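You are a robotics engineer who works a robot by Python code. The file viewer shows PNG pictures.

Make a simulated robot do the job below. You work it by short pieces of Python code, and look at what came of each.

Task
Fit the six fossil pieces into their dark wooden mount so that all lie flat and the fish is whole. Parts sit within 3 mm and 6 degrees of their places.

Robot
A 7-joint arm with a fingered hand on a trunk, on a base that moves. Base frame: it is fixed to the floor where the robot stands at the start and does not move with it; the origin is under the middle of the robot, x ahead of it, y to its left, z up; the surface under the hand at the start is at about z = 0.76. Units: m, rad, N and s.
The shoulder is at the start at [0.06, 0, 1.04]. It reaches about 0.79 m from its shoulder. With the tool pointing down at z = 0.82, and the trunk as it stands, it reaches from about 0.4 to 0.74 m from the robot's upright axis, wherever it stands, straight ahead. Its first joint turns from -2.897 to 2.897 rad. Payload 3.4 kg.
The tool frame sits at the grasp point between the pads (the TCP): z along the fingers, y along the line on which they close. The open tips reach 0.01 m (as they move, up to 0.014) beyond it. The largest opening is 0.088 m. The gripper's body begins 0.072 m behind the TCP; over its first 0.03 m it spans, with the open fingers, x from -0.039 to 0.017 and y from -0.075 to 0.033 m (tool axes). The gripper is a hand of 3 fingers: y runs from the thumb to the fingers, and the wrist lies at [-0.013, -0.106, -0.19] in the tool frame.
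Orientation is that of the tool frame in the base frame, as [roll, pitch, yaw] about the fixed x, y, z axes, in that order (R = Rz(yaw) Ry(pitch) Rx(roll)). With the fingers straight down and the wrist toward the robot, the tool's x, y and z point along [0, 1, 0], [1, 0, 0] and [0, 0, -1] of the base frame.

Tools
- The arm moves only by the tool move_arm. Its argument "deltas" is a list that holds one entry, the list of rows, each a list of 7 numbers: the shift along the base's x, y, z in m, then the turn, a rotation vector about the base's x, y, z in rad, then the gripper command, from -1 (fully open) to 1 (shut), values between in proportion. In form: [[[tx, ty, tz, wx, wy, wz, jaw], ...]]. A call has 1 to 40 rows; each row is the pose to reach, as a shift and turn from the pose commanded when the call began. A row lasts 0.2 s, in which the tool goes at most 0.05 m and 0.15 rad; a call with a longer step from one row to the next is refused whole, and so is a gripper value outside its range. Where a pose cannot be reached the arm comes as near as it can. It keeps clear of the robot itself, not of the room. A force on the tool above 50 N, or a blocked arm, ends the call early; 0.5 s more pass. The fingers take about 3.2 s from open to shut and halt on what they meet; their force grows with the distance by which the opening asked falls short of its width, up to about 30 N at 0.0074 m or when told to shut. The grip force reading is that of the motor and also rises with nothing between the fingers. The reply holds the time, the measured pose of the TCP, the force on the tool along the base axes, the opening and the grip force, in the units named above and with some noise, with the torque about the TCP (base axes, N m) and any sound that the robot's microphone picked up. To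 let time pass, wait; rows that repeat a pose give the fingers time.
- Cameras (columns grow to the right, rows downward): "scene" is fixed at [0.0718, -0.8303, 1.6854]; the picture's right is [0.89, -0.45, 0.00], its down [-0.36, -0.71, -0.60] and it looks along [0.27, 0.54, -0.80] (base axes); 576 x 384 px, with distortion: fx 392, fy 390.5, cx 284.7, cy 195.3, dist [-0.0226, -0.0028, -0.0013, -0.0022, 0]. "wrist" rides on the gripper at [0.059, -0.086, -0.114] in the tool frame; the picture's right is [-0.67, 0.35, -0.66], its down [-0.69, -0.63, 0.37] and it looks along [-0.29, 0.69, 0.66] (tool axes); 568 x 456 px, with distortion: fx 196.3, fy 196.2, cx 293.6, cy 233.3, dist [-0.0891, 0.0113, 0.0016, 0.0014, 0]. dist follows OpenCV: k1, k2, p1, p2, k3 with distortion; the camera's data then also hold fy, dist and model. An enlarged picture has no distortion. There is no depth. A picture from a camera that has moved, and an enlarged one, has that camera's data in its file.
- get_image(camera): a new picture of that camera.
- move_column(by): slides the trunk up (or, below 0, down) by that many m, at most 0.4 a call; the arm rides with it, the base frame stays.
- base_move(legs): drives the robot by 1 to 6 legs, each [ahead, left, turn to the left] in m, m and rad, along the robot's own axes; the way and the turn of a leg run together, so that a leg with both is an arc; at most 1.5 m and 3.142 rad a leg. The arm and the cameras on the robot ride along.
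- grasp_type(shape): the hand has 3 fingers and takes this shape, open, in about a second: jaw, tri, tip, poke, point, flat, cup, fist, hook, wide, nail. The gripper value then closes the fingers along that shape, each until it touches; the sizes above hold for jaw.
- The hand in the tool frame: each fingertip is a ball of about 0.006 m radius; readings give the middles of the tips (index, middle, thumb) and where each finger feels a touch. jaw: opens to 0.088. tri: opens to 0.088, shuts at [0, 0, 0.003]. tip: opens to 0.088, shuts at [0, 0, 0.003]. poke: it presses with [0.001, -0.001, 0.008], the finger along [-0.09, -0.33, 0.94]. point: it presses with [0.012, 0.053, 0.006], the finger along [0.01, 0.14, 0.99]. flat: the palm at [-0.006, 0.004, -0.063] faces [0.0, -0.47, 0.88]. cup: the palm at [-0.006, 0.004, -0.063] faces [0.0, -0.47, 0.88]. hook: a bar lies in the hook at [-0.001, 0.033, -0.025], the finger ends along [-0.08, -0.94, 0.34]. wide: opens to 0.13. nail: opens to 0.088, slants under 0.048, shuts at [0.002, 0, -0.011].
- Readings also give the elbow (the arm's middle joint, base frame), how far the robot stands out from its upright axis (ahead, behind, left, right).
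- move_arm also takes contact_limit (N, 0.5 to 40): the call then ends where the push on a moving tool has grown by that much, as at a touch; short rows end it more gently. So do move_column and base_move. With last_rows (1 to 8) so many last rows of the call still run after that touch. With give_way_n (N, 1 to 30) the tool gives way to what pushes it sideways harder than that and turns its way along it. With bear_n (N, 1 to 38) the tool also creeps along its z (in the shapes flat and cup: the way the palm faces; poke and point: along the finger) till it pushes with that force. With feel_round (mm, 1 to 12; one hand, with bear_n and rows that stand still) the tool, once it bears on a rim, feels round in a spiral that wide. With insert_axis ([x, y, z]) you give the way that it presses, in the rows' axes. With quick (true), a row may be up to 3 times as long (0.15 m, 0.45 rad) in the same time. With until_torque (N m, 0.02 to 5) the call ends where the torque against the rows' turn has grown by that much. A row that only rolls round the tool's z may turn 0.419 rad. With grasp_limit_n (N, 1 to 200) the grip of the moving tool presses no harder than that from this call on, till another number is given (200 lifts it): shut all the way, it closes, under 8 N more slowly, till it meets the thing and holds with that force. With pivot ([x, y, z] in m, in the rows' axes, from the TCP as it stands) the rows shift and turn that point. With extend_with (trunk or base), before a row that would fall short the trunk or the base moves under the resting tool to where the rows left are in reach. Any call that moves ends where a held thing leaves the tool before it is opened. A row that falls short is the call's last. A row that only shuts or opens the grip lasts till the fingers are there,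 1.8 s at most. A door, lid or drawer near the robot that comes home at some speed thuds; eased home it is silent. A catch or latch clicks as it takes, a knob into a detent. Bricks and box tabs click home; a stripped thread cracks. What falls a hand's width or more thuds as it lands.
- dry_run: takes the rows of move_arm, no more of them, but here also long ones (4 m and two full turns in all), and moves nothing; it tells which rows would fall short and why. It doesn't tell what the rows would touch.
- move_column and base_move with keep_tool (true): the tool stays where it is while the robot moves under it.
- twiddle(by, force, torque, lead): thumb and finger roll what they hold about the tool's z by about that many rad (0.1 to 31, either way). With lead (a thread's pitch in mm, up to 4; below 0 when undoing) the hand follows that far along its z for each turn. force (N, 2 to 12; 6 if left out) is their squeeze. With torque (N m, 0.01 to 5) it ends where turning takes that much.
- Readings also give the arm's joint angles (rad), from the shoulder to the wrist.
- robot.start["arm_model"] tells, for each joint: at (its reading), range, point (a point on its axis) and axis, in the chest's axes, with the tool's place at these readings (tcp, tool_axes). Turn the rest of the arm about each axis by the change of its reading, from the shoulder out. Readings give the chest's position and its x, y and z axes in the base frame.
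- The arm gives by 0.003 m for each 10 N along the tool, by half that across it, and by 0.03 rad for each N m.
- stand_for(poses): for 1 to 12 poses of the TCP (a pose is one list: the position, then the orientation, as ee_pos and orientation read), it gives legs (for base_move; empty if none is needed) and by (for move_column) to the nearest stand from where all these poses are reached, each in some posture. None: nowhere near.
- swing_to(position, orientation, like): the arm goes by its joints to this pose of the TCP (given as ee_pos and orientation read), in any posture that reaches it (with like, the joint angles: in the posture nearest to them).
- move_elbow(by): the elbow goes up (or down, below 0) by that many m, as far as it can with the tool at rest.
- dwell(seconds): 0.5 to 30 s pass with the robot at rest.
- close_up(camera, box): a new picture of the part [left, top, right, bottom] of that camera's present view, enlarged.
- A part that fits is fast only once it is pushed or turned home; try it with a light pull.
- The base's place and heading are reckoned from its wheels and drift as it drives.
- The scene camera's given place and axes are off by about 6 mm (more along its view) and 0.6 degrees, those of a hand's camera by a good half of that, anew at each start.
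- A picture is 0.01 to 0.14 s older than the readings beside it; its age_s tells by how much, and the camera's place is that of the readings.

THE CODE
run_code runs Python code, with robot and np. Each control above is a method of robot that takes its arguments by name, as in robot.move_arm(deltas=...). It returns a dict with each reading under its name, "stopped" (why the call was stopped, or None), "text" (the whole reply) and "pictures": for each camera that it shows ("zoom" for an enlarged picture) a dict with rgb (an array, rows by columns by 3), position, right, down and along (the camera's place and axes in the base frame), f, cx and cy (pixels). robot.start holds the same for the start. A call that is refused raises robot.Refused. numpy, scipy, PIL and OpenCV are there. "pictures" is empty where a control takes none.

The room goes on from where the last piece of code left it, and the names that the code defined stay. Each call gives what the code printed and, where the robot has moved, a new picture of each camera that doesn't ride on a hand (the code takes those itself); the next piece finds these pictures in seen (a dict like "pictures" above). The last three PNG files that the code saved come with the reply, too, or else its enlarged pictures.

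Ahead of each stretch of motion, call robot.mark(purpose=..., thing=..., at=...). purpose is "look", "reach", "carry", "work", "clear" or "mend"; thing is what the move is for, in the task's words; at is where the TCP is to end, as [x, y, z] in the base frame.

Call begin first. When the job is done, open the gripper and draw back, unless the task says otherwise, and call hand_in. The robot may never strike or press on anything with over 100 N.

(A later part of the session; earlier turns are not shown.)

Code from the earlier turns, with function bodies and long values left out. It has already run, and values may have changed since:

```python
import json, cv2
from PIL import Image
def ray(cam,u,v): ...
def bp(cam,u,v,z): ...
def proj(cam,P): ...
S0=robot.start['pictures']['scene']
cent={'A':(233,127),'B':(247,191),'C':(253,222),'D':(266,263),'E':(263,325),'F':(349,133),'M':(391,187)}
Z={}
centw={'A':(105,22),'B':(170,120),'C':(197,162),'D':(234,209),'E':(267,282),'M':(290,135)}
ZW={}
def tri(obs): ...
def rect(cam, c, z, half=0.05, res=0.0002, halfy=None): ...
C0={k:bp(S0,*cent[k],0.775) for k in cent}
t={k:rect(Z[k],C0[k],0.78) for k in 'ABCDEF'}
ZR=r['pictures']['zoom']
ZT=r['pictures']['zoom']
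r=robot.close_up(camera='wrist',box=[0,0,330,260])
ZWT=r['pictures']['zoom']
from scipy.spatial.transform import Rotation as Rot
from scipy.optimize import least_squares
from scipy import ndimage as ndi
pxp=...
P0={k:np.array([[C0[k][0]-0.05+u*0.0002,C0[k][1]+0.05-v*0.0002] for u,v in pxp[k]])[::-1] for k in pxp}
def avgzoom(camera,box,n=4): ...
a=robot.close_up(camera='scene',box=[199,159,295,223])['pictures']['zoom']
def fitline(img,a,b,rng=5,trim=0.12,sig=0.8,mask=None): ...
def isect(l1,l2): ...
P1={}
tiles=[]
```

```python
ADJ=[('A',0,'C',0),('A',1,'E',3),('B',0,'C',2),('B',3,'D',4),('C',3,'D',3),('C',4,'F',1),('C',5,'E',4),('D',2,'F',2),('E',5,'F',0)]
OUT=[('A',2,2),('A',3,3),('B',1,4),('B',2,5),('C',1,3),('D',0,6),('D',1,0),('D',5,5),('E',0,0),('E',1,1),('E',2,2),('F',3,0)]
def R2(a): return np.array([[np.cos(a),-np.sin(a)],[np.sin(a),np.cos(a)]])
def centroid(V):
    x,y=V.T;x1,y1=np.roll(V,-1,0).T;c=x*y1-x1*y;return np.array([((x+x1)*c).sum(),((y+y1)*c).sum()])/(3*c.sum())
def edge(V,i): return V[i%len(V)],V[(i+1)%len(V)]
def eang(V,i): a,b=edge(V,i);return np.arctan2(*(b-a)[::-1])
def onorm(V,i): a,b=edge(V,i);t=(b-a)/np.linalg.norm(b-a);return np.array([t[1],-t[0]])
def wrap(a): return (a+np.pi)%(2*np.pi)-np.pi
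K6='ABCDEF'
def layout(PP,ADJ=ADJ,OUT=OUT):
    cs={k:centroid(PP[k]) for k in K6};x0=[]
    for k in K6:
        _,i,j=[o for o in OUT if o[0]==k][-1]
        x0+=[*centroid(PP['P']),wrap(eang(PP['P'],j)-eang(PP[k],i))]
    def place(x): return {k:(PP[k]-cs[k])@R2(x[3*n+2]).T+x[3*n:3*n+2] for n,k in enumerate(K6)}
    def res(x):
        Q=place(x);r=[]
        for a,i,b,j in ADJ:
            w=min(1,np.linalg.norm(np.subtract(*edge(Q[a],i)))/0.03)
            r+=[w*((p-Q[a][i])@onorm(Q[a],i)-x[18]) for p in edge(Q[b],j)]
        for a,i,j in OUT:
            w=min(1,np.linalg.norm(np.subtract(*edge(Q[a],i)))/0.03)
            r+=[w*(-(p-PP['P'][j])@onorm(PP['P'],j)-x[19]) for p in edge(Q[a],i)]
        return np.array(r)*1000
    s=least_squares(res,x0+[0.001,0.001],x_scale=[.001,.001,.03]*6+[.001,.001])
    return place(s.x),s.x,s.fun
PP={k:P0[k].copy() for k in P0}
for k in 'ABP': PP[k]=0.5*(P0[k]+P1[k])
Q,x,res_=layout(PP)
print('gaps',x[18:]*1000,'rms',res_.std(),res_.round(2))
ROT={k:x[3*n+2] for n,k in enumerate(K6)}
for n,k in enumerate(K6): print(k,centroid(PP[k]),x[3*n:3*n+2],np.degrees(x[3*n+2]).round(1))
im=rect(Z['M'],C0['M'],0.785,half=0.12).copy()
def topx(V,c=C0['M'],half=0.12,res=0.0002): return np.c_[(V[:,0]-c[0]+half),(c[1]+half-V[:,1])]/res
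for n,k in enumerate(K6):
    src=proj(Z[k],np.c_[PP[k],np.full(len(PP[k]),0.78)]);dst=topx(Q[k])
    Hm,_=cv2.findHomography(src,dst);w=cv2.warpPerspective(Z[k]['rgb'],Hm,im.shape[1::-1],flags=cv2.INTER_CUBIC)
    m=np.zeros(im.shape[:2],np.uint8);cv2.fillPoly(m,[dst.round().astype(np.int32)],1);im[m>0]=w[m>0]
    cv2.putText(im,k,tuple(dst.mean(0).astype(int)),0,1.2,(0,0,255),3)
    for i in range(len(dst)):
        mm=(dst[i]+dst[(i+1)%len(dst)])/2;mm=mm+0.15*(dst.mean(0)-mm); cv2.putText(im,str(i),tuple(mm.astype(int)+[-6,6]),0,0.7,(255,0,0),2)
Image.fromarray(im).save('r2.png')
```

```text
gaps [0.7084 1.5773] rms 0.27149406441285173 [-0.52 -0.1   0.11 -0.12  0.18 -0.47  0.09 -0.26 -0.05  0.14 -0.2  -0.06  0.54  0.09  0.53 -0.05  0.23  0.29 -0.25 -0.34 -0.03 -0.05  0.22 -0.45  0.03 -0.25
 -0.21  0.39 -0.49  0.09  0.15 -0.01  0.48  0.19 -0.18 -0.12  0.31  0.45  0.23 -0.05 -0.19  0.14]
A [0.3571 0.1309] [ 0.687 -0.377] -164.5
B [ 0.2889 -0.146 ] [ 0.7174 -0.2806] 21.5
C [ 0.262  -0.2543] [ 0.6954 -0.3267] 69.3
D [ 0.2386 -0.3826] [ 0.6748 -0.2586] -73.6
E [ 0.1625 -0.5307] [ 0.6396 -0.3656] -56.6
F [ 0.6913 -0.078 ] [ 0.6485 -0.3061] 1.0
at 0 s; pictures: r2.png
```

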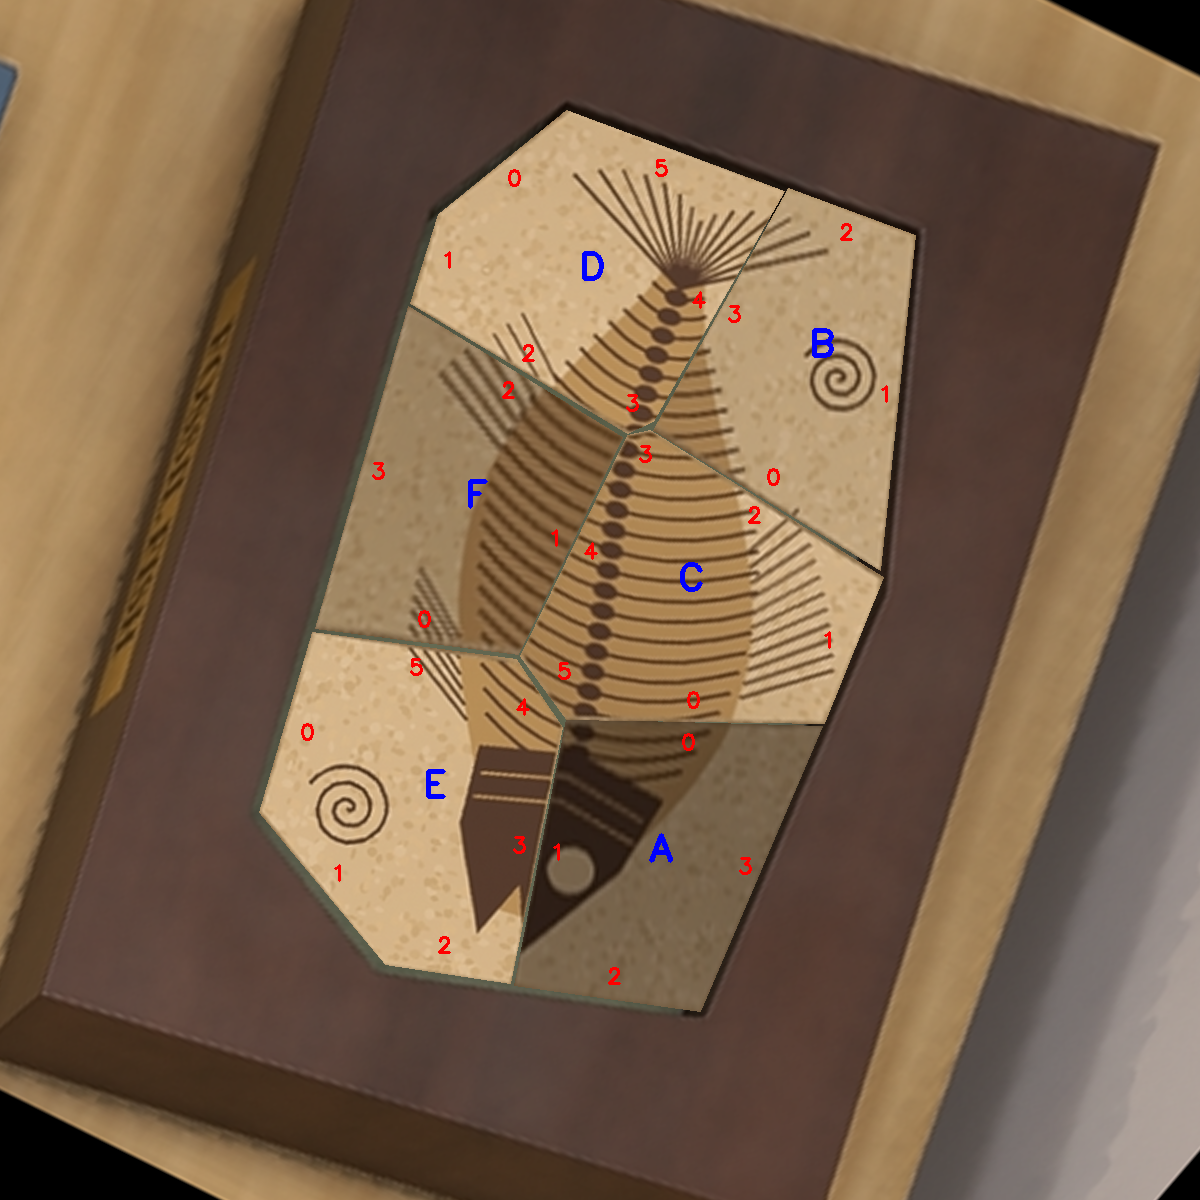

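```python
def camR(cam): return np.stack([cam['right'],cam['down'],cam['along']],1)
def adjust(cam,d):
    R=Rot.from_matrix(camR(cam)).as_matrix();c=dict(cam);c['position']=cam['position']+R@d[:3];R=R@Rot.from_rotvec(d[3:6]).as_matrix()
    c['right'],c['down'],c['along']=R.T;return c
cor=[('A',(234,213),(184,107),'t'),('A',(328,203),(353,176),'t'),('A',(266,140),(183,16),'t'),('B',(323,244),(390,316),'t'),('B',(277,124),(256,152),'t'),('B',(227,205),(234,246),'t'),('C',(293,242),(358,307),'t'),('C',(354,219),(408,275),'t'),('D',(213,197),(253,269),'t'),('D',(318,249),(381,305),'t'),('D',(239,105),(221,152),'t'),('E',(383,150),(361,134),'t'),('E',(190,228),(246,298),'t'),
('M',(101,50.5),(129,58),'m'),('M',(487.5,312.5),(447,363),'m'),('M',(208,351),(329,390),'m'),('M',(351,18.5),(281,84),'m')]
def f(x):
    r=[]
    for k,a,b,t in cor:
        P=bp(adjust(Z[k],x[:6]),*a,x[12] if t=='t' else x[13]); r+=list((proj(adjust(ZW[k],x[6:12]),P)[0]-b)/1.2)
    return np.r_[r,x[:3]/[.004,.004,.007],x[3:6]/0.007,x[6:9]/0.0025,x[9:12]/0.004,(x[12]-0.78)/0.005]
s=least_squares(f,np.r_[np.zeros(12),0.78,0.785],x_scale=0.001);print(s.x,s.fun.round(1))
dS,dW=s.x[:6].copy(),s.x[6:12].copy()
def T2(a,b,ca=ZT,cb=ZWT): return tri([(adjust(ca,dS),np.array(a)/2),(adjust(cb,dW),np.array(b)/2)])
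print('sign top near',T2((528,316),(964,91)))
print('sign foot near',T2((359,548),(630,397)))
print('sign base rear',T2((561,530),(835,434)))
print('hip1',T2((508,502),(893,372)))
print('hip2',T2((524,604),(922,497)))
print('tail',T2((611,579),(985,538)),T2((634,634),(1005,582)))
print('platform bottom corner',T2((541,316),(349,350),ZR),'top',T2((534,278),(325,195),ZR))
print('screws',T2((498,310),(193,257),ZR),T2((501,323),(213,319),ZR))
SA=adjust(S0,dS)
for p in [(215,65),(368,53),(222,383),(505,383)]: print(p,bp(SA,*p,s.x[12]-0.019))
print('sign top far',bp(adjust(ZT,dS),462/2,29/2,T2((528,316),(964,91))[0][2]),'foot far',bp(adjust(ZT,dS),329/2,262/2,0.765))
print('leg',bp(adjust(ZWT,dW),305/2,506/2,0))
r=robot.close_up(camera='scene',box=[0,60,220,230]); Image.fromarray(r['pictures']['zoom']['rgb']).resize((1152,768),Image.LANCZOS).save('z1.png')
r=robot.close_up(camera='scene',box=[70,220,230,330]); Image.fromarray(r['pictures']['zoom']['rgb']).resize((1152,768),Image.LANCZOS).save('z2.png');ZH=r['pictures']['zoom']
```

```text
[ 0.0002 -0.0418  0.0127 -0.0717  0.017  -0.0135 -0.0019  0.0171  0.0073  0.0078  0.0792 -0.02    0.7949  0.8239] [-12.    5.9  26.7  31.7 -14.1 -11.9  23.8  14.6  -9.3 -24.3  -3.2  -5.1   2.6  -1.    4.9   2.3  -2.9   0.5   1.2   1.4  -2.2  -3.3  -8.5 -12.4  -1.3  -1.4
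 -23.8 -32.5  20.6  33.4  11.   33.   -7.6 -21.2   0.  -10.5   1.8 -10.2   2.4  -1.9  -0.7   6.8   2.9   2.   19.8  -5.    3. ]
sign top near (array([ 0.4635, -0.1908,  1.0277]), array([0.0023, 0.0023]))
sign foot near (array([ 0.3317, -0.1601,  0.7753]), array([0.0004, 0.0004]))
sign base rear (array([ 0.4979, -0.2245,  0.7874]), array([0.0019, 0.0019]))
hip1 (array([ 0.4215, -0.2571,  0.9031]), array([0.0004, 0.0004]))
hip2 (array([ 0.3994, -0.33  ,  0.871 ]), array([0.001, 0.001]))
tail (array([ 0.4593, -0.3648,  0.8775]), array([0.0213, 0.0213])) (array([ 0.4549, -0.4067,  0.8671]), array([0.0181, 0.0181]))
platform bottom corner (array([ 0.1709, -0.1518,  0.8106]), array([0.0021, 0.0021])) top (array([ 0.1757, -0.1397,  0.8646]), array([0.0004, 0.0004]))
screws (array([ 0.1299, -0.1464,  0.8423]), array([0.0008, 0.0008])) (array([ 0.1284, -0.151 ,  0.8238]), array([0.0017, 0.0017]))
(215, 65) [0.3998 0.344  0.7759]
(368, 53) [0.9403 0.171  0.7759]
(222, 383) [ 0.0399 -0.6385  0.7759]
(505, 383) [ 0.5934 -0.9166  0.7759]
sign top far [0.579  0.1457 1.0277] foot far [0.4574 0.1997 0.765 ]
leg [0.5114 0.3107 0.    ]
at 0 s; pictures: z1.png, z2.png
```

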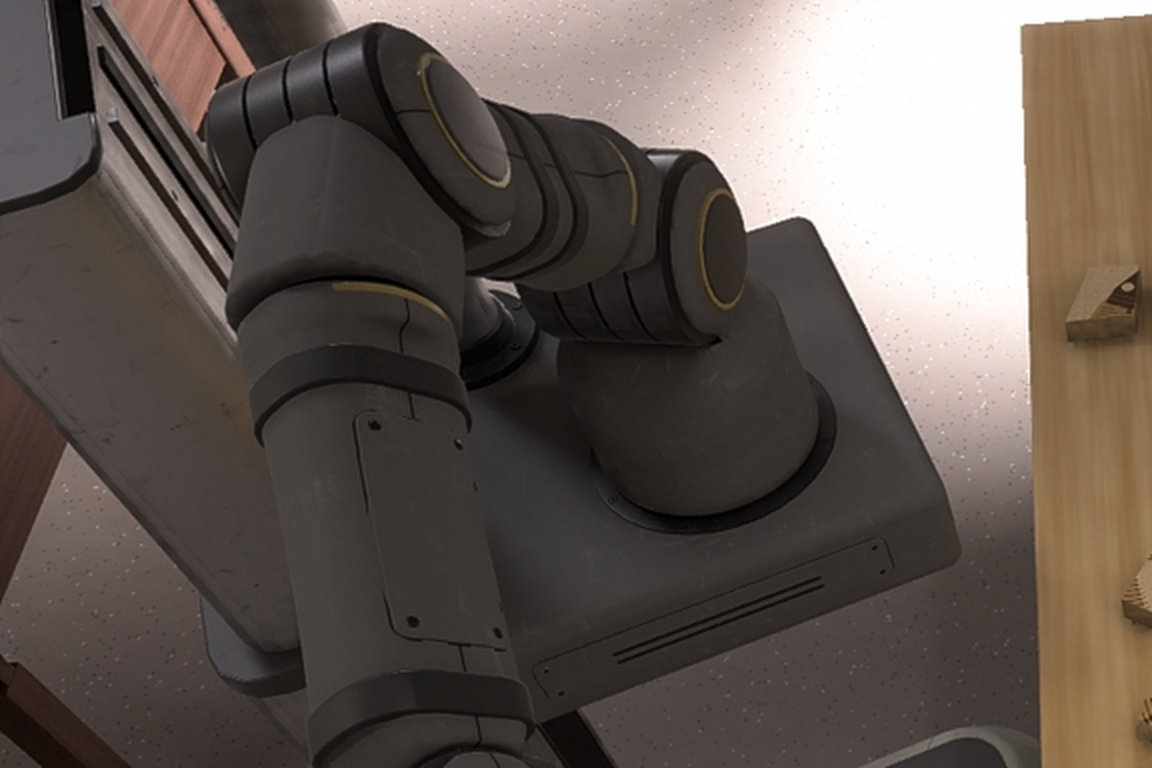

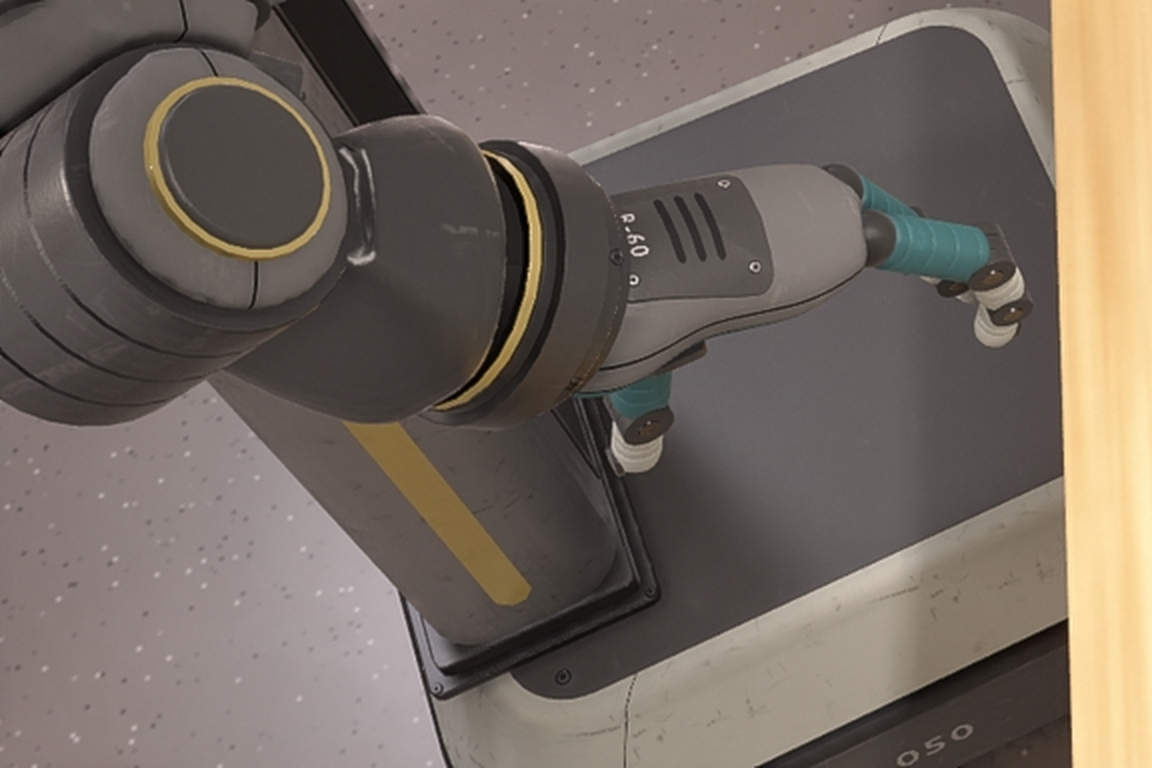

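```python
ZW2=ZW;ZW={}
for k,(u,v) in centw.items():
    h=38
    ZW[k]=avgzoom('wrist',[u-h*568/456,max(v-h,0),u+h*568/456,max(v-h,0)+2*h])
s=least_squares(f,np.r_[np.zeros(12),0.78,0.785],x_scale=0.001);print(s.x,s.fun.round(1))
dS,dW=s.x[:6].copy(),s.x[6:12].copy()
print('sign top near',T2((528,316),(964,91)))
print('sign foot near',T2((359,548),(630,397)))
print('sign base rear',T2((561,530),(835,434)))
print('hip1',T2((508,502),(893,372)))
print('hip2',T2((524,604),(922,497)))
print('tail',T2((634,634),(985,538)),T2((644,685),(1005,582)))
print('platform bottom corner',T2((541,316),(349,350),ZR),'top',T2((534,278),(325,195),ZR))
print('screws',T2((498,310),(193,257),ZR),T2((501,323),(213,319),ZR))
SA=adjust(S0,dS)
for p in [(215,65),(368,53),(222,383),(505,383)]: print(p,bp(SA,*p,s.x[12]-0.019))
print('sign top far',bp(adjust(ZT,dS),462/2,29/2,T2((528,316),(964,91))[0][2]),'foot far',bp(adjust(ZT,dS),329/2,262/2,0.765))
print('leg',bp(adjust(ZWT,dW),305/2,506/2,0))
def T3(k,a,b): return tri([(adjust(Z[k],dS),a),(adjust(ZW[k],dW),b)])
print(T3('A',(234,213),(184,107)),T3('A',(238,241),(193,167)))
print(T3('B',(323,244),(390,316)),T3('B',(322,267),(379,349)))
print(T3('C',(293,242),(358,307)),T3('C',(296,267),(341,334)))
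print(T3('M',(208,351),(329,390)),T3('M',(201.5,376.5),(312,413)))
print(T3('M',(305,61.5),(271,117)),T3('M',(301,73),(265,129)))
z=robot.close_up(camera='wrist',box=[220,180,440,360])['pictures']['zoom'];Image.fromarray(z['rgb']).resize((1136,906),Image.LANCZOS).save('z1.png')
z=robot.close_up(camera='wrist',box=[300,240,568,456])['pictures']['zoom'];Image.fromarray(z['rgb']).save('z2.png')
```

```text
[ 0.0021  0.0031  0.0017 -0.0043  0.0026  0.0109 -0.0003 -0.0008 -0.0011  0.0011 -0.0036 -0.0019  0.7802  0.7871] [-0.3 -0.3  0.3  0.8 -1.6  0.5  2.1  0.1 -1.8 -0.1  5.9 -0.8 -2.5 -3.5 -0.3  0.4 -2.4  0.7  1.3  0.7  0.   1.4 -1.7 -1.3  1.1  1.8  0.1  0.1  0.2  0.3  0.2
 -2.5 -0.5  1.1  0.5  0.8  0.2 -0.6  0.4  1.6 -0.1 -0.3 -0.5  0.3 -0.9 -0.5  0. ]
sign top near (array([ 0.4773, -0.1565,  1.0246]), array([0.0004, 0.0004]))
sign foot near (array([ 0.3413, -0.1009,  0.7603]), array([0.001, 0.001]))
sign base rear (array([ 0.5188, -0.1675,  0.7613]), array([0.0001, 0.0001]))
hip1 (array([ 0.4317, -0.2171,  0.8921]), array([0.0011, 0.0011]))
hip2 (array([ 0.407 , -0.2915,  0.8556]), array([0.0012, 0.0012]))
tail (array([ 0.4809, -0.3433,  0.8345]), array([0.0007, 0.0007])) (array([ 0.4645, -0.3857,  0.829 ]), array([0.0015, 0.0015]))
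platform bottom corner (array([ 0.1706, -0.0998,  0.8082]), array([0.0007, 0.0007])) top (array([ 0.1743, -0.097 ,  0.8715]), array([0.0011, 0.0011]))
screws (array([ 0.1271, -0.1009,  0.8477]), array([0.0013, 0.0013])) (array([ 0.1259, -0.1017,  0.8251]), array([0.0003, 0.0003]))
(215, 65) [0.4339 0.4831 0.7612]
(368, 53) [1.0155 0.2751 0.7612]
(222, 383) [ 0.0307 -0.6084  0.7612]
(505, 383) [ 0.5779 -0.8939  0.7612]
sign top far [0.6247 0.2407 1.0246] foot far [0.4836 0.2923 0.765 ]
leg [0.4592 0.4222 0.    ]
(array([0.3222, 0.1022, 0.7802]), array([0.0001, 0.0001])) (array([0.3213, 0.1008, 0.7606]), array([0., 0.]))
(array([ 0.2904, -0.1989,  0.7787]), array([0.0001, 0.0001])) (array([ 0.2881, -0.2002,  0.7618]), array([0.0005, 0.0005]))
(array([ 0.2493, -0.2967,  0.7811]), array([0.0008, 0.0008])) (array([ 0.2492, -0.2972,  0.7618]), array([0.0001, 0.0001]))
(array([ 0.5595, -0.418 ,  0.7864]), array([0.0008, 0.0008])) (array([ 0.5564, -0.4216,  0.7689]), array([0.0003, 0.0003]))
(array([ 0.7345, -0.2697,  0.7875]), array([0.0003, 0.0003])) (array([ 0.7318, -0.2719,  0.7802]), array([0.0002, 0.0002]))
at 0 s; pictures: z1.png, z2.png
```

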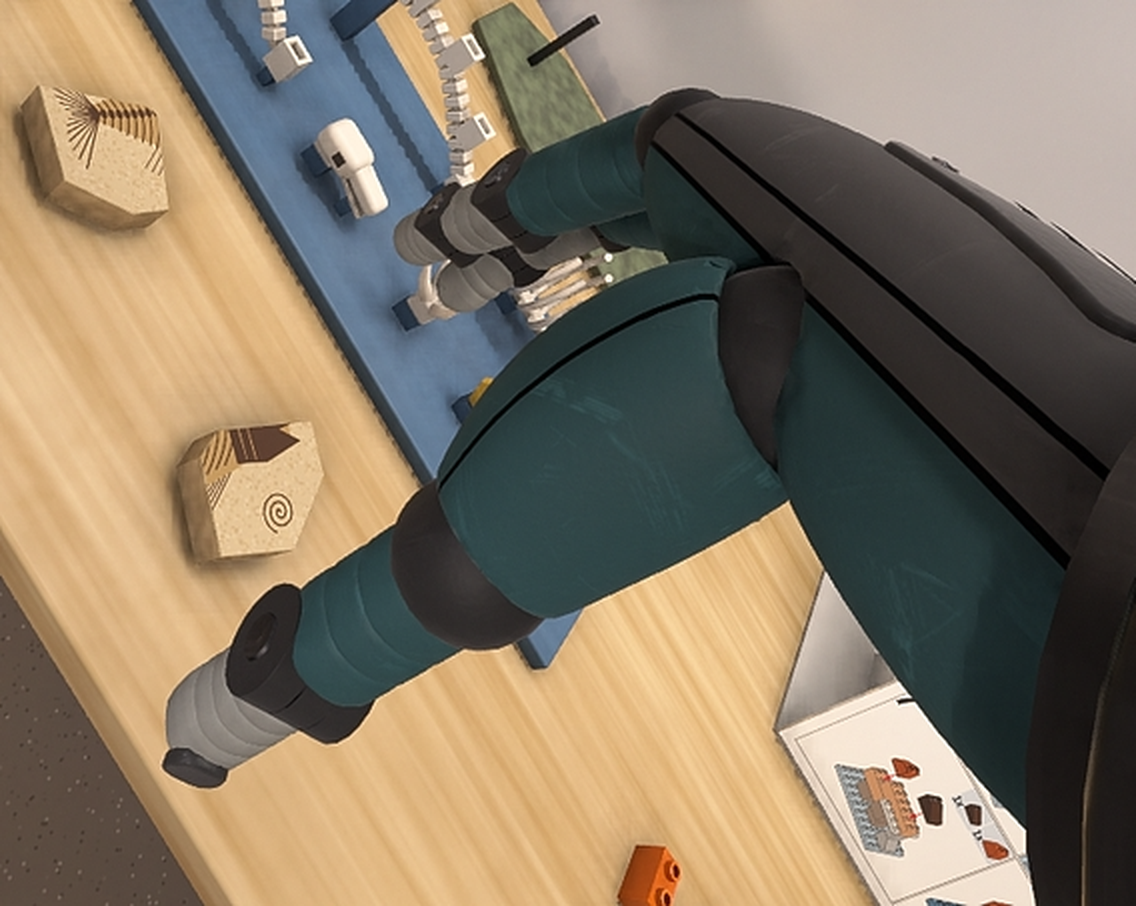

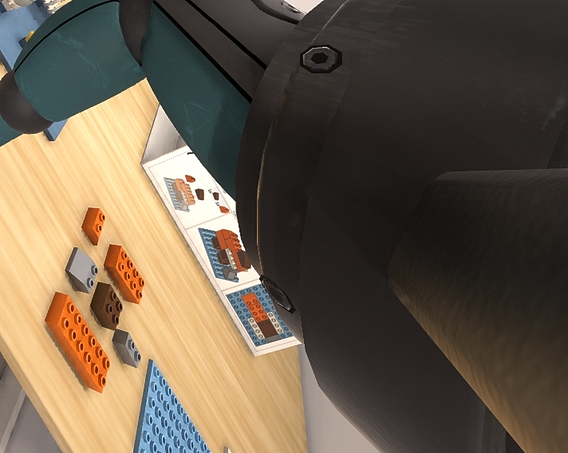

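```python
AM=robot.start['arm_model'];q0=np.array(AM['at']);QR=np.array(AM['range']);AP=np.array(AM['point']);AX=np.array(AM['axis']);AX/=np.linalg.norm(AX,axis=1)[:,None]
TCP0=np.array(AM['tcp']);TR0=Rot.from_matrix(np.array(AM['tool_axes']).T).as_matrix()
def rv(w): return cv2.Rodrigues(np.array(w,float))[0]
def lg(R): return Rot.from_matrix(R).as_rotvec()
def fk(q):
    R=np.eye(3);t=np.zeros(3);pts=[];axs=[]
    for i in range(7):
        pts.append(R@AP[i]+t);axs.append(R@AX[i])
        Ri=rv(AX[i]*(q[i]-q0[i]));t=R@(AP[i]-Ri@AP[i])+t;R=R@Ri
    return R@TCP0+t,R@TR0,np.array(pts),np.array(axs)
def ik(p,R,q,it=60,null=0.0):
    q=q.copy()
    for _ in range(it):
        pp,RR,pts,axs=fk(q);e=np.r_[p-pp,0.3*lg(R@RR.T)]
        if np.linalg.norm(e)<1e-5 and not null:break
        J=np.r_[np.cross(axs,pp-pts).T,0.3*axs.T];Ji=J.T@np.linalg.inv(J@J.T+1e-4*np.eye(6));dq=Ji@e
        if null and _<it-15: dq+=(np.eye(7)-Ji@J)@(-null*np.array([0,0,q[2],0,0,0,0]))
        dq*=min(1,0.3/max(1e-9,np.abs(dq).max()));q=np.clip(q+dq,QR[:,0],QR[:,1])
    pp,RR,pts,axs=fk(q)
    return q,np.linalg.norm(np.r_[p-pp,0.3*lg(R@RR.T)])
def Rz(a): return rv([0,0,a])
RD=np.array([[0,1,0],[1,0,0],[0,0,-1.]]).T
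def Rdown(psi): return Rz(psi)@RD
for q4 in [0.035,0.2,0.4,0.6,0.8,1.2,2.2,2.4,2.56]:
    q=q0.copy();q[3]=q4;p,R,pts,_=fk(q);print(q4,np.linalg.norm(pts[5]-pts[1]))
p,R,pts,axs=fk(q0);print((pts[4:]-p)@R,axs[4:]@R)
TH=np.radians(-20.3);NT=R2(TH)   # columns n,t
# re-project outlines with the adjusted scene camera
def reproj(V,z0,z1,cam): 
    uv=proj(cam,np.c_[V,np.full(len(V),z0)]);c=adjust(cam,dS);return np.array([bp(c,*a,z1)[:2] for a in uv])
PW={k:reproj(PP[k],0.78,0.7802,Z[k]) for k in K6};PW['P']=reproj(PP['P'],0.785,0.7871,Z['M']);PW['M']=reproj(PP['M'],0.785,0.7871,Z['M'])
Q,x,res_=layout(PW);print('gaps',x[18:]*1000,res_.std());ROT={k:x[3*n+2] for n,k in enumerate(K6)}
print('mount sides',np.linalg.norm(np.roll(PW['M'],-1,0)-PW['M'],axis=1),[np.degrees(eang(PW['M'],i)) for i in range(4)])
for k in K6: print(k,centroid(PW[k]),centroid(PW[k])@NT,centroid(Q[k]),centroid(Q[k])@NT,np.degrees(ROT[k]))
def grasp(V,it,jf,off=0.0,bias=0.5):
    """thumb on edge it, fingers on edge jf; line through centroid (+off to the left). returns mid point, psi, width, place along the edges"""
    a=np.arctan2(*(-onorm(V,it))[::-1]);b=np.arctan2(*onorm(V,jf)[::-1]);psi=a+bias*wrap(b-a)
    y=np.array([np.cos(psi),np.sin(psi)]);xl=np.array([-y[1],y[0]]);c=centroid(V)+off*xl
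    pt=isect((c,c+y),edge(V,it));pf=isect((c,c+y),edge(V,jf))
    return (pt+pf)/2,psi,np.linalg.norm(pf-pt),[sorted(((np.array(edge(V,i))-c)@xl*1000).round(1)) for i in (it,jf)],np.degrees(wrap(b-a))
for k,it,jf in [('A',2,0),('A',0,2),('B',3,1),('B',0,2),('C',4,1),('C',0,2),('D',1,4),('D',2,5),('D',5,2),('E',0,3),('E',5,2),('E',2,5),('F',0,2),('F',3,1)]:
    g=grasp(PW[k],it,jf);h=grasp(Q[k],it,jf)
    wr=lambda g:(g[0]+(Rdown(g[1])@[-0.013,-0.106,-0.19])[:2])@NT
    print(k,it,jf,'w %.1f wedge %.0f'%(g[2]*1000,g[4]),np.array(g[3]).ravel(),'phi %.0f %.0f'%(np.degrees(wrap(g[1]-TH)),np.degrees(wrap(h[1]-TH))),wr(g),wr(h))
```

```text
0.035 0.5720314458178734
0.2 0.5749292061504313
0.4 0.573238062905756
0.6 0.5658630449641519
0.8 0.5528795852436269
1.2 0.5106761364851531
2.2 0.3231457570630378
2.4 0.2747559175946257
2.56 0.2343262734428648
[[ 0.1904 -0.0845 -0.2436]
 [-0.0127 -0.1059 -0.1898]
 [-0.0127 -0.0637 -0.134 ]] [[-0.9618 -0.1011  0.2543]
 [-0.2362  0.776  -0.5848]
 [-0.      0.6018  0.7987]]
gaps [0.6007 1.2829] 0.23833396092334203
mount sides [0.2235 0.1599 0.2245 0.1601] [np.float64(-108.1070862897441), np.float64(-18.09101510775975), np.float64(71.84829850515263), np.float64(162.2867513292996)]
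A [0.3606 0.1168] [0.2977 0.2347] [ 0.6808 -0.3921] [ 0.7746 -0.1316] -164.2809906100926
B [ 0.2903 -0.1566] [ 0.3266 -0.0461] [ 0.7117 -0.297 ] [ 0.7706 -0.0316] 21.588503930326247
C [ 0.2625 -0.2637] [ 0.3377 -0.1562] [ 0.6895 -0.3425] [ 0.7655 -0.082 ] 69.3979427052317
D [ 0.2381 -0.3908] [ 0.3588 -0.2839] [ 0.6698 -0.2748] [ 0.7235 -0.0253] -73.6659075514264
E [ 0.1609 -0.537 ] [ 0.3372 -0.4478] [ 0.634  -0.3802] [ 0.7265 -0.1366] -56.50033700994985
F [ 0.689  -0.0952] [0.6792 0.1497] [ 0.6434 -0.3214] [ 0.7149 -0.0782] 1.050241876904522
A 2 0 w 55.7 wedge 7 [-11.7  25.5 -31.   19.7] phi -91 105 [0.2862 0.3425] [ 0.8148 -0.2323]
A 0 2 w 55.7 wedge -7 [-19.7  31.  -25.5  11.7] phi 89 -75 [0.3091 0.1301] [ 0.7352 -0.0341]
B 3 1 w 40.5 wedge 23 [-20.1  33.6 -33.1  32.2] phi -19 2 [ 0.2212 -0.0227] [ 0.6639 -0.0486]
B 0 2 w 58.8 wedge 11 [-30.6  22.4  -7.4  19.3] phi 62 84 [ 0.29   -0.1427] [ 0.772  -0.1349]
C 4 1 w 59.4 wedge 4 [-24.   24.8 -11.4  19.8] phi -74 -4 [ 0.2964 -0.0608] [ 0.6617 -0.087 ]
C 0 2 w 49.4 wedge -31 [-31.1  18.3 -34.2  18.5] phi 24 93 [ 0.2462 -0.2106] [ 0.7842 -0.1867]
D 1 4 w 58.6 wedge -12 [-22.   -3.5 -24.3  28.2] phi 70 -4 [ 0.3332 -0.3909] [ 0.6136 -0.0308]
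D 2 5 w 52.4 wedge 11 [-20.6  29.4 -28.1  17.9] phi 158 84 [ 0.4615 -0.3119] [ 0.7255 -0.1317]
D 5 2 w 52.4 wedge -11 [-17.9  28.1 -29.4  20.6] phi -22 -96 [ 0.2555 -0.2556] [0.7216 0.0818]
E 0 3 w 54.7 wedge 5 [-10.4  26.8 -31.5  20.3] phi 62 6 [ 0.2987 -0.5495] [ 0.6205 -0.1605]
E 5 2 w 63.7 wedge -1 [-25.3  15.7  -1.7  23.4] phi -22 -78 [ 0.2358 -0.4212] [ 0.6928 -0.0374]
E 2 5 w 63.7 wedge 1 [-23.4   1.7 -15.7  25.3] phi 158 102 [ 0.4423 -0.4759] [ 0.7611 -0.2397]
F 0 2 w 57.1 wedge -24 [-20.9  18.8 -25.7  23. ] phi 89 90 [0.6903 0.0425] [ 0.728  -0.1852]
F 3 1 w 44.3 wedge -9 [-33.9  32.  -24.7  22.6] phi -2 -1 [0.574  0.1407] [ 0.6099 -0.0892]
at 0 s; pictures: none, as the robot has not moved
```

```python
def rpy(o): return Rot.from_euler('xyz',o).as_matrix()
last=robot.start
def cur(): return np.array(last['ee_pos']),rpy(last['orientation'])
def W(n,t,z): return np.r_[NT@[n,t],z]
GR={'E':(0,3),'A':(0,2),'B':(3,1),'C':(4,1),'D':(2,5),'F':(0,2)}
def equiv(p,psi,sh,dz=0.04):
    b=W(sh[0]-0.061,sh[1],dz);return Rz(-TH)@(p-b),psi-TH
def test(sh,k):
    g=grasp(PW[k],*GR[k]);h=grasp(Q[k],*GR[k]);out=[]
    for (m,psi),z in (((g[0],g[1]),0.772),((h[0],h[1]),0.792)):
        p,a=equiv(np.r_[m,z],psi,sh);R=Rdown(a)
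        r=robot.stand_for(poses=[[*map(float,p),*map(float,Rot.from_matrix(R).as_euler('xyz'))]])
        w=p+R@[-0.013,-0.106,-0.19]-[0.061,0,1.0406]
        qi=q0.copy();qi[0]=-np.arctan2(w[1],w[0]);qi[2]=0;qi[4]=0;qi[5]=0.5;qi[6]=0
        q,e=ik(p-[0,0,1.0406],R,qi,it=150,null=0.3)
        print(k,sh,'d %.3f'%np.linalg.norm(w),q.round(2),'%.4f'%e,r['text'].replace('\n',' ')[:150])
for sh,k in [((0.23,-0.18),'E'),((0.23,-0.18),'A'),((0.2,-0.32),'B'),((0.2,-0.32),'C'),((0.21,-0.09),'D'),((0.24,-0.2),'F')]: test(sh,k)
p0,R0=cur()
g=grasp(PW['E'],*GR['E']);h=grasp(Q['E'],*GR['E']);rows=[]
for m,psi,z in [(g[0],g[1],0.88),(g[0],g[1],0.772),(g[0],g[1],0.93),(h[0],h[1],0.93),(h[0],h[1],0.792)]:
    p,a=equiv(np.r_[m,z],psi,(0.23,-0.18));rows.append([*map(float,p-p0),*map(float,lg(Rdown(a)@R0.T)),-1])
r=robot.dry_run(deltas=[rows]);print(r)
print('rod',[bp(adjust(ZR,dS),322/2,415/2,z) for z in (0.8,0.7,0.6,0.5)])
```

```text
E (0.23, -0.18) d 0.394 [ 1.39  0.83  0.    1.88  0.45  1.01 -2.84] 0.0000 legs: [] by: 0.0
E (0.23, -0.18) d 0.403 [-0.04  0.8   0.02  1.84 -0.18 -0.14  0.12] 0.0000 legs: [] by: 0.0
A (0.23, -0.18) d 0.341 [-1.32  0.74  0.    2.12 -0.39 -0.38  0.17] 0.0000 legs: [] by: 0.0
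A (0.23, -0.18) d 0.535 [-0.28  1.21 -0.    0.99 -0.75  1.09  2.  ] 0.0000 legs: [[0.075, 0.075, 0.0]] by: 0.0
B (0.2, -0.32) d 0.321 [-1.5   0.7  -0.    2.21 -1.05  0.73  2.81] 0.0000 legs: [] by: 0.0
B (0.2, -0.32) d 0.546 [-0.53  1.27 -0.    0.88 -0.65  0.49  0.99] 0.0000 legs: [[0.075, 0.075, 0.0]] by: 0.0
C (0.2, -0.32) d 0.301 [-1.21  0.68 -0.    2.29 -0.53  0.79  3.  ] 0.0000 legs: [] by: -0.1
C (0.2, -0.32) d 0.526 [-0.47  1.17 -0.    1.07 -0.8   0.45  1.2 ] 0.0000 legs: [[0.075, 0.075, 0.0]] by: 0.0
D (0.21, -0.09) d 0.356 [ 0.71  0.76 -0.01  2.06 -0.23  0.95  3.  ] 0.0001 legs: [] by: 0.0
D (0.21, -0.09) d 0.526 [ 0.08  1.17  0.    1.08  0.78  1.03 -2.01] 0.0000 legs: [[0.075, 0.0, 0.0]] by: 0.0
F (0.24, -0.2) d 0.525 [-0.49  1.2   0.    1.09  0.91  0.72 -1.73] 0.0000 legs: [[0.075, 0.0, 0.0]] by: 0.0
F (0.24, -0.2) d 0.498 [-0.03  1.06  0.    1.3   0.83  0.95 -2.1 ] 0.0000 legs: [[0.075, 0.0, 0.0]] by: 0.0
{'stopped': None, 'text': 'every row is in reach\nfingertips at the last pose, as now bent (base frame): [[0.604, 0.054, 0.751], [0.607, 0.04, 0.75], [0.506, 0.039, 0.752]]', 'every row is in reach': '', 'fingertips at the last pose, as now bent (base frame)': [[0.604, 0.054, 0.751], [0.607, 0.04, 0.75], [0.506, 0.039, 0.752]], 'pictures': {}}
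rod [array([-0.0813, -0.1129,  0.8   ]), array([-0.0988, -0.0313,  0.7   ]), array([-0.1163,  0.0503,  0.6   ]), array([-0.1338,  0.1319,  0.5   ])]
at 0 s; pictures: scene
```

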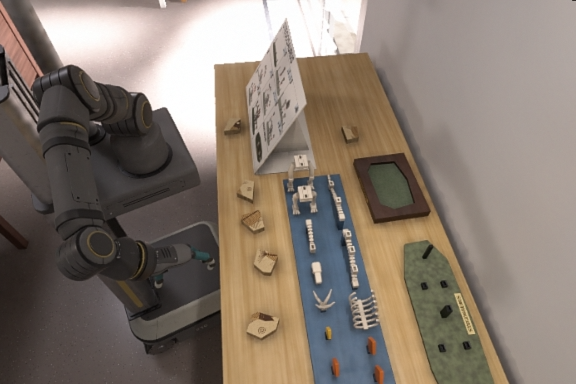

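```python
def dry_equiv(sh,wps,dz=0.04):
    p0,R0=cur();rows=[]
    for p,psi in wps:
        p,a=equiv(np.array(p),psi,sh,dz);rows.append([*map(float,p-p0),*map(float,lg(Rdown(a)@R0.T)),-1])
    try: t=robot.dry_run(deltas=[rows])['text']
    except robot.Refused as e: t='REF '+str(e)
    return t.split('fingertips')[0].replace('\n',' ')[:400]
def gp(k,z): g=grasp(PW[k],*GR[k]);return np.r_[g[0],z],g[1]
def hp(k,z): g=grasp(Q[k],*GR[k]);return np.r_[g[0],z],g[1]
rad=np.radians
for sh in [(0.22,-0.18),(0.25,-0.17)]:
    print('EA',sh,dry_equiv(sh,[gp('E',0.88),gp('E',.772),gp('E',.93),hp('E',.93),hp('E',.792),(W(.6,-.1,1.1),TH+rad(20)),gp('A',1.1),gp('A',.772),gp('A',1.1),(W(.6,-.05,1.1),TH),hp('A',.95),hp('A',.792)]))
for sh in [(0.18,-0.32),(0.2,-0.32),(0.23,-0.33),(0.25,-0.36)]:
    for k in 'BC':
        print(k,sh,dry_equiv(sh,[(W(.55,-.5,1.0),TH),(W(.5,-.15,0.97),TH),gp(k,0.93),gp(k,.772),gp(k,.95),hp(k,.95),hp(k,.792)]))
for sh in [(0.21,-0.09),(0.24,-0.07),(0.15,-0.2),(0.13,-0.3)]:
    print('D',sh,dry_equiv(sh,[(W(.35,-.45,1.0),TH+rad(80)),gp('D',0.9),gp('D',.772),gp('D',.95),hp('D',.95),hp('D',.792)]))
for sh in [(0.23,-0.2),(0.26,-0.2)]:
    print('F',sh,dry_equiv(sh,[(W(.6,-.3,1.0),TH+rad(60)),gp('F',0.88),gp('F',.772),gp('F',.85),hp('F',.85),hp('F',.80)]))
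```

```text
EA (0.22, -0.18) every row is in reach 
EA (0.25, -0.17) every row is in reach 
B (0.18, -0.32) every row is in reach 
C (0.18, -0.32) would fall short: row 4, 5 (row 4: the arm would meet the robot's body; short by 0.056 m and 0.0 rad; another posture of the arm reaches the last pose; with extend_with the robot looks for a place from which the rows are in reach) 
B (0.2, -0.32) would fall short: row 3 (row 3: the arm would meet the robot's body; short by 0.144 m and 0.244 rad; another posture of the arm reaches the last pose; with extend_with the robot looks for a place from which the rows are in reach) 
C (0.2, -0.32) would fall short: row 3, 4, 5 (row 3: the arm would meet the robot's body; short by 0.143 m and 1.082 rad; another posture of the arm reaches the last pose; with extend_with the robot looks for a place from which the rows are in reach) 
B (0.23, -0.33) would fall short: row 2, 3, 4, 5, 6 (row 2: joint 4 at its end (1 is at the shoulder); short by 0.234 m and 0.0 rad; another posture of the arm reaches the last pose; with extend_with the robot looks for a place from which the rows are in reach) 
C (0.23, -0.33) would fall short: row 2, 3, 4, 5, 6 (row 2: joint 4 at its end (1 is at the shoulder); short by 0.234 m and 0.0 rad; another posture of the arm reaches the last pose; with extend_with the robot looks for a place from which the rows are in reach) 
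B (0.25, -0.36) would fall short: row 2, 3, 4, 5, 6 (row 2: joint 4 at its end (1 is at the shoulder); short by 0.294 m and 0.0 rad; another posture of the arm reaches the last pose; with extend_with the robot looks for a place from which the rows are in reach) 
C (0.25, -0.36) would fall short: row 2, 3, 4, 5, 6 (row 2: joint 4 at its end (1 is at the shoulder); short by 0.294 m and 0.0 rad; another posture of the arm reaches the last pose; with extend_with the robot looks for a place from which the rows are in reach) 
D (0.21, -0.09) every row is in reach 
D (0.24, -0.07) every row is in reach 
D (0.15, -0.2) would fall short: row 5, 6 (row 5: the arm is stretched; short by 0.015 m and 0.035 rad; no clear posture reaches the last pose from here; it does with the base 0.1 m ahead and 0.0 to the left; it does with the tool turned by [0.332, -0.401, 0.0] rad about the base axes; with extend_with the robot looks for a place from which the rows are in reach) 
D (0.13, -0.3) would fall short: row 5, 6 (row 5: the arm is stretched; short by 0.077 m and 0.227 rad; no clear posture reaches the last pose from here; it does with the base 0.1 m ahead and 0.0 to the left; with extend_with the robot looks for a place from which the rows are in reach) 
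F (0.23, -0.2) every row is in reach 
F (0.26, -0.2) every row is in reach
at 0 s; pictures: scene
```

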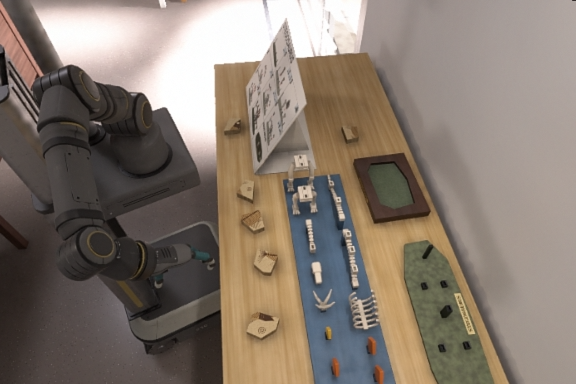

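```python
LOG=[]
def upd(r,show=True):
    global last
    last=r;LOG.append({k:v for k,v in r.items() if k!='pictures'})
    if show: print(r['text'])
    return r
def leg_to(sh,head=TH):
    x,y,h=last['robot x, y, heading'];tgt=NT@np.array(sh)-R2(head)@[0.061,0]
    d=R2(-h)@(tgt-[x,y]);th=wrap(head-h)
    V=np.eye(2) if abs(th)<1e-6 else np.array([[np.sin(th),-(1-np.cos(th))],[1-np.cos(th),np.sin(th)]])/th
    p,_=cur();pe=np.r_[R2(th)@(p[:2]-[x,y])+tgt,p[2]]
    return [*map(float,np.linalg.solve(V,d)),float(th)],pe
leg,pe=leg_to((0.23,-0.175));print(leg,pe)
robot.mark(purpose='reach',thing='fossil piece with the jaw',at=[float(v) for v in gp('E',0.78)[0]])
upd(robot.move_column(by=0.04))
r=upd(robot.base_move(legs=[leg]));print(r['pictures'].keys())
w=robot.get_image(camera='wrist')['pictures']['wrist'];Image.fromarray(w['rgb']).save('w.png');print({a:b for a,b in w.items() if a!='rgb'})
```

```text
[0.13972656002818915, -0.20230351129282062, -0.35830183815484906] [-0.0112 -0.6627  0.9992]
time_s: 1.2
ee_pos: [0.0476, -0.4506, 1.0394]
orientation: [3.139, -0.002, 1.571]
ft_force: [0.8, -0.2, 0.2]
moment: [0.04, 0.0, -0.01]
gripper_width: 0.0879
grasp_force: 0.0
shape: jaw
fingertips: [[0.0046, 0.0486, 0.0017], [-0.0088, 0.05, 0.0029], [-0.0009, -0.0494, 0.0011]]
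joint angles: [2.108, 0.604, 0.438, 1.279, 0.398, 1.428, -1.81]
elbow: [-0.0138, -0.1554, 1.2781]
trunk travel left (down, up): [-0.553, 0.037]
robot x, y, heading: [-0.004, -0.0004, 0.004]
stands out: [0.245, 0.245, 0.237, 0.505]
chest position: [-0.0009, -0.0001, 1.0799]
chest axes: [[1.0, 0.0, 0.0012], [0.0, 1.0, 0.0003], [-0.0012, -0.0003, 1.0]]
time_s: 2.9
ee_pos: [-0.0133, -0.6574, 1.0398]
orientation: [-3.141, -0.004, 1.216]
ft_force: [-0.3, -0.4, 0.7]
moment: [0.01, -0.01, -0.01]
gripper_width: 0.0879
grasp_force: 0.1
shape: jaw
fingertips: [[0.0046, 0.0486, 0.0017], [-0.0088, 0.05, 0.0029], [-0.0009, -0.0494, 0.0011]]
joint angles: [2.11, 0.602, 0.438, 1.281, 0.4, 1.428, -1.81]
elbow: [0.0269, -0.3587, 1.2771]
trunk travel left (down, up): [-0.553, 0.037]
robot x, y, heading: [0.0954, -0.2169, -0.357]
stands out: [0.268, 0.278, 0.28, 0.507]
chest position: [0.0974, -0.2203, 1.0791]
chest axes: [[0.9378, -0.3471, 0.0], [0.3471, 0.9378, 0.002], [-0.0007, -0.0019, 1.0]]
dict_keys([])
{'position': array([-0.075 , -0.5737,  1.152 ]), 'right': array([ 0.0926, -0.7511,  0.6537]), 'down': array([-0.8275, -0.4232, -0.369 ]), 'along': array([ 0.5537, -0.5068, -0.6607]), 'f': 196.3, 'cx': 293.6, 'cy': 233.3, 'fy': 196.2, 'dist': array([-0.0891,  0.0113,  0.0016,  0.0014,  0.    ]), 'model': 'radial', 'age_s': 0.041}
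at 3 s; pictures: scene, w.png
```

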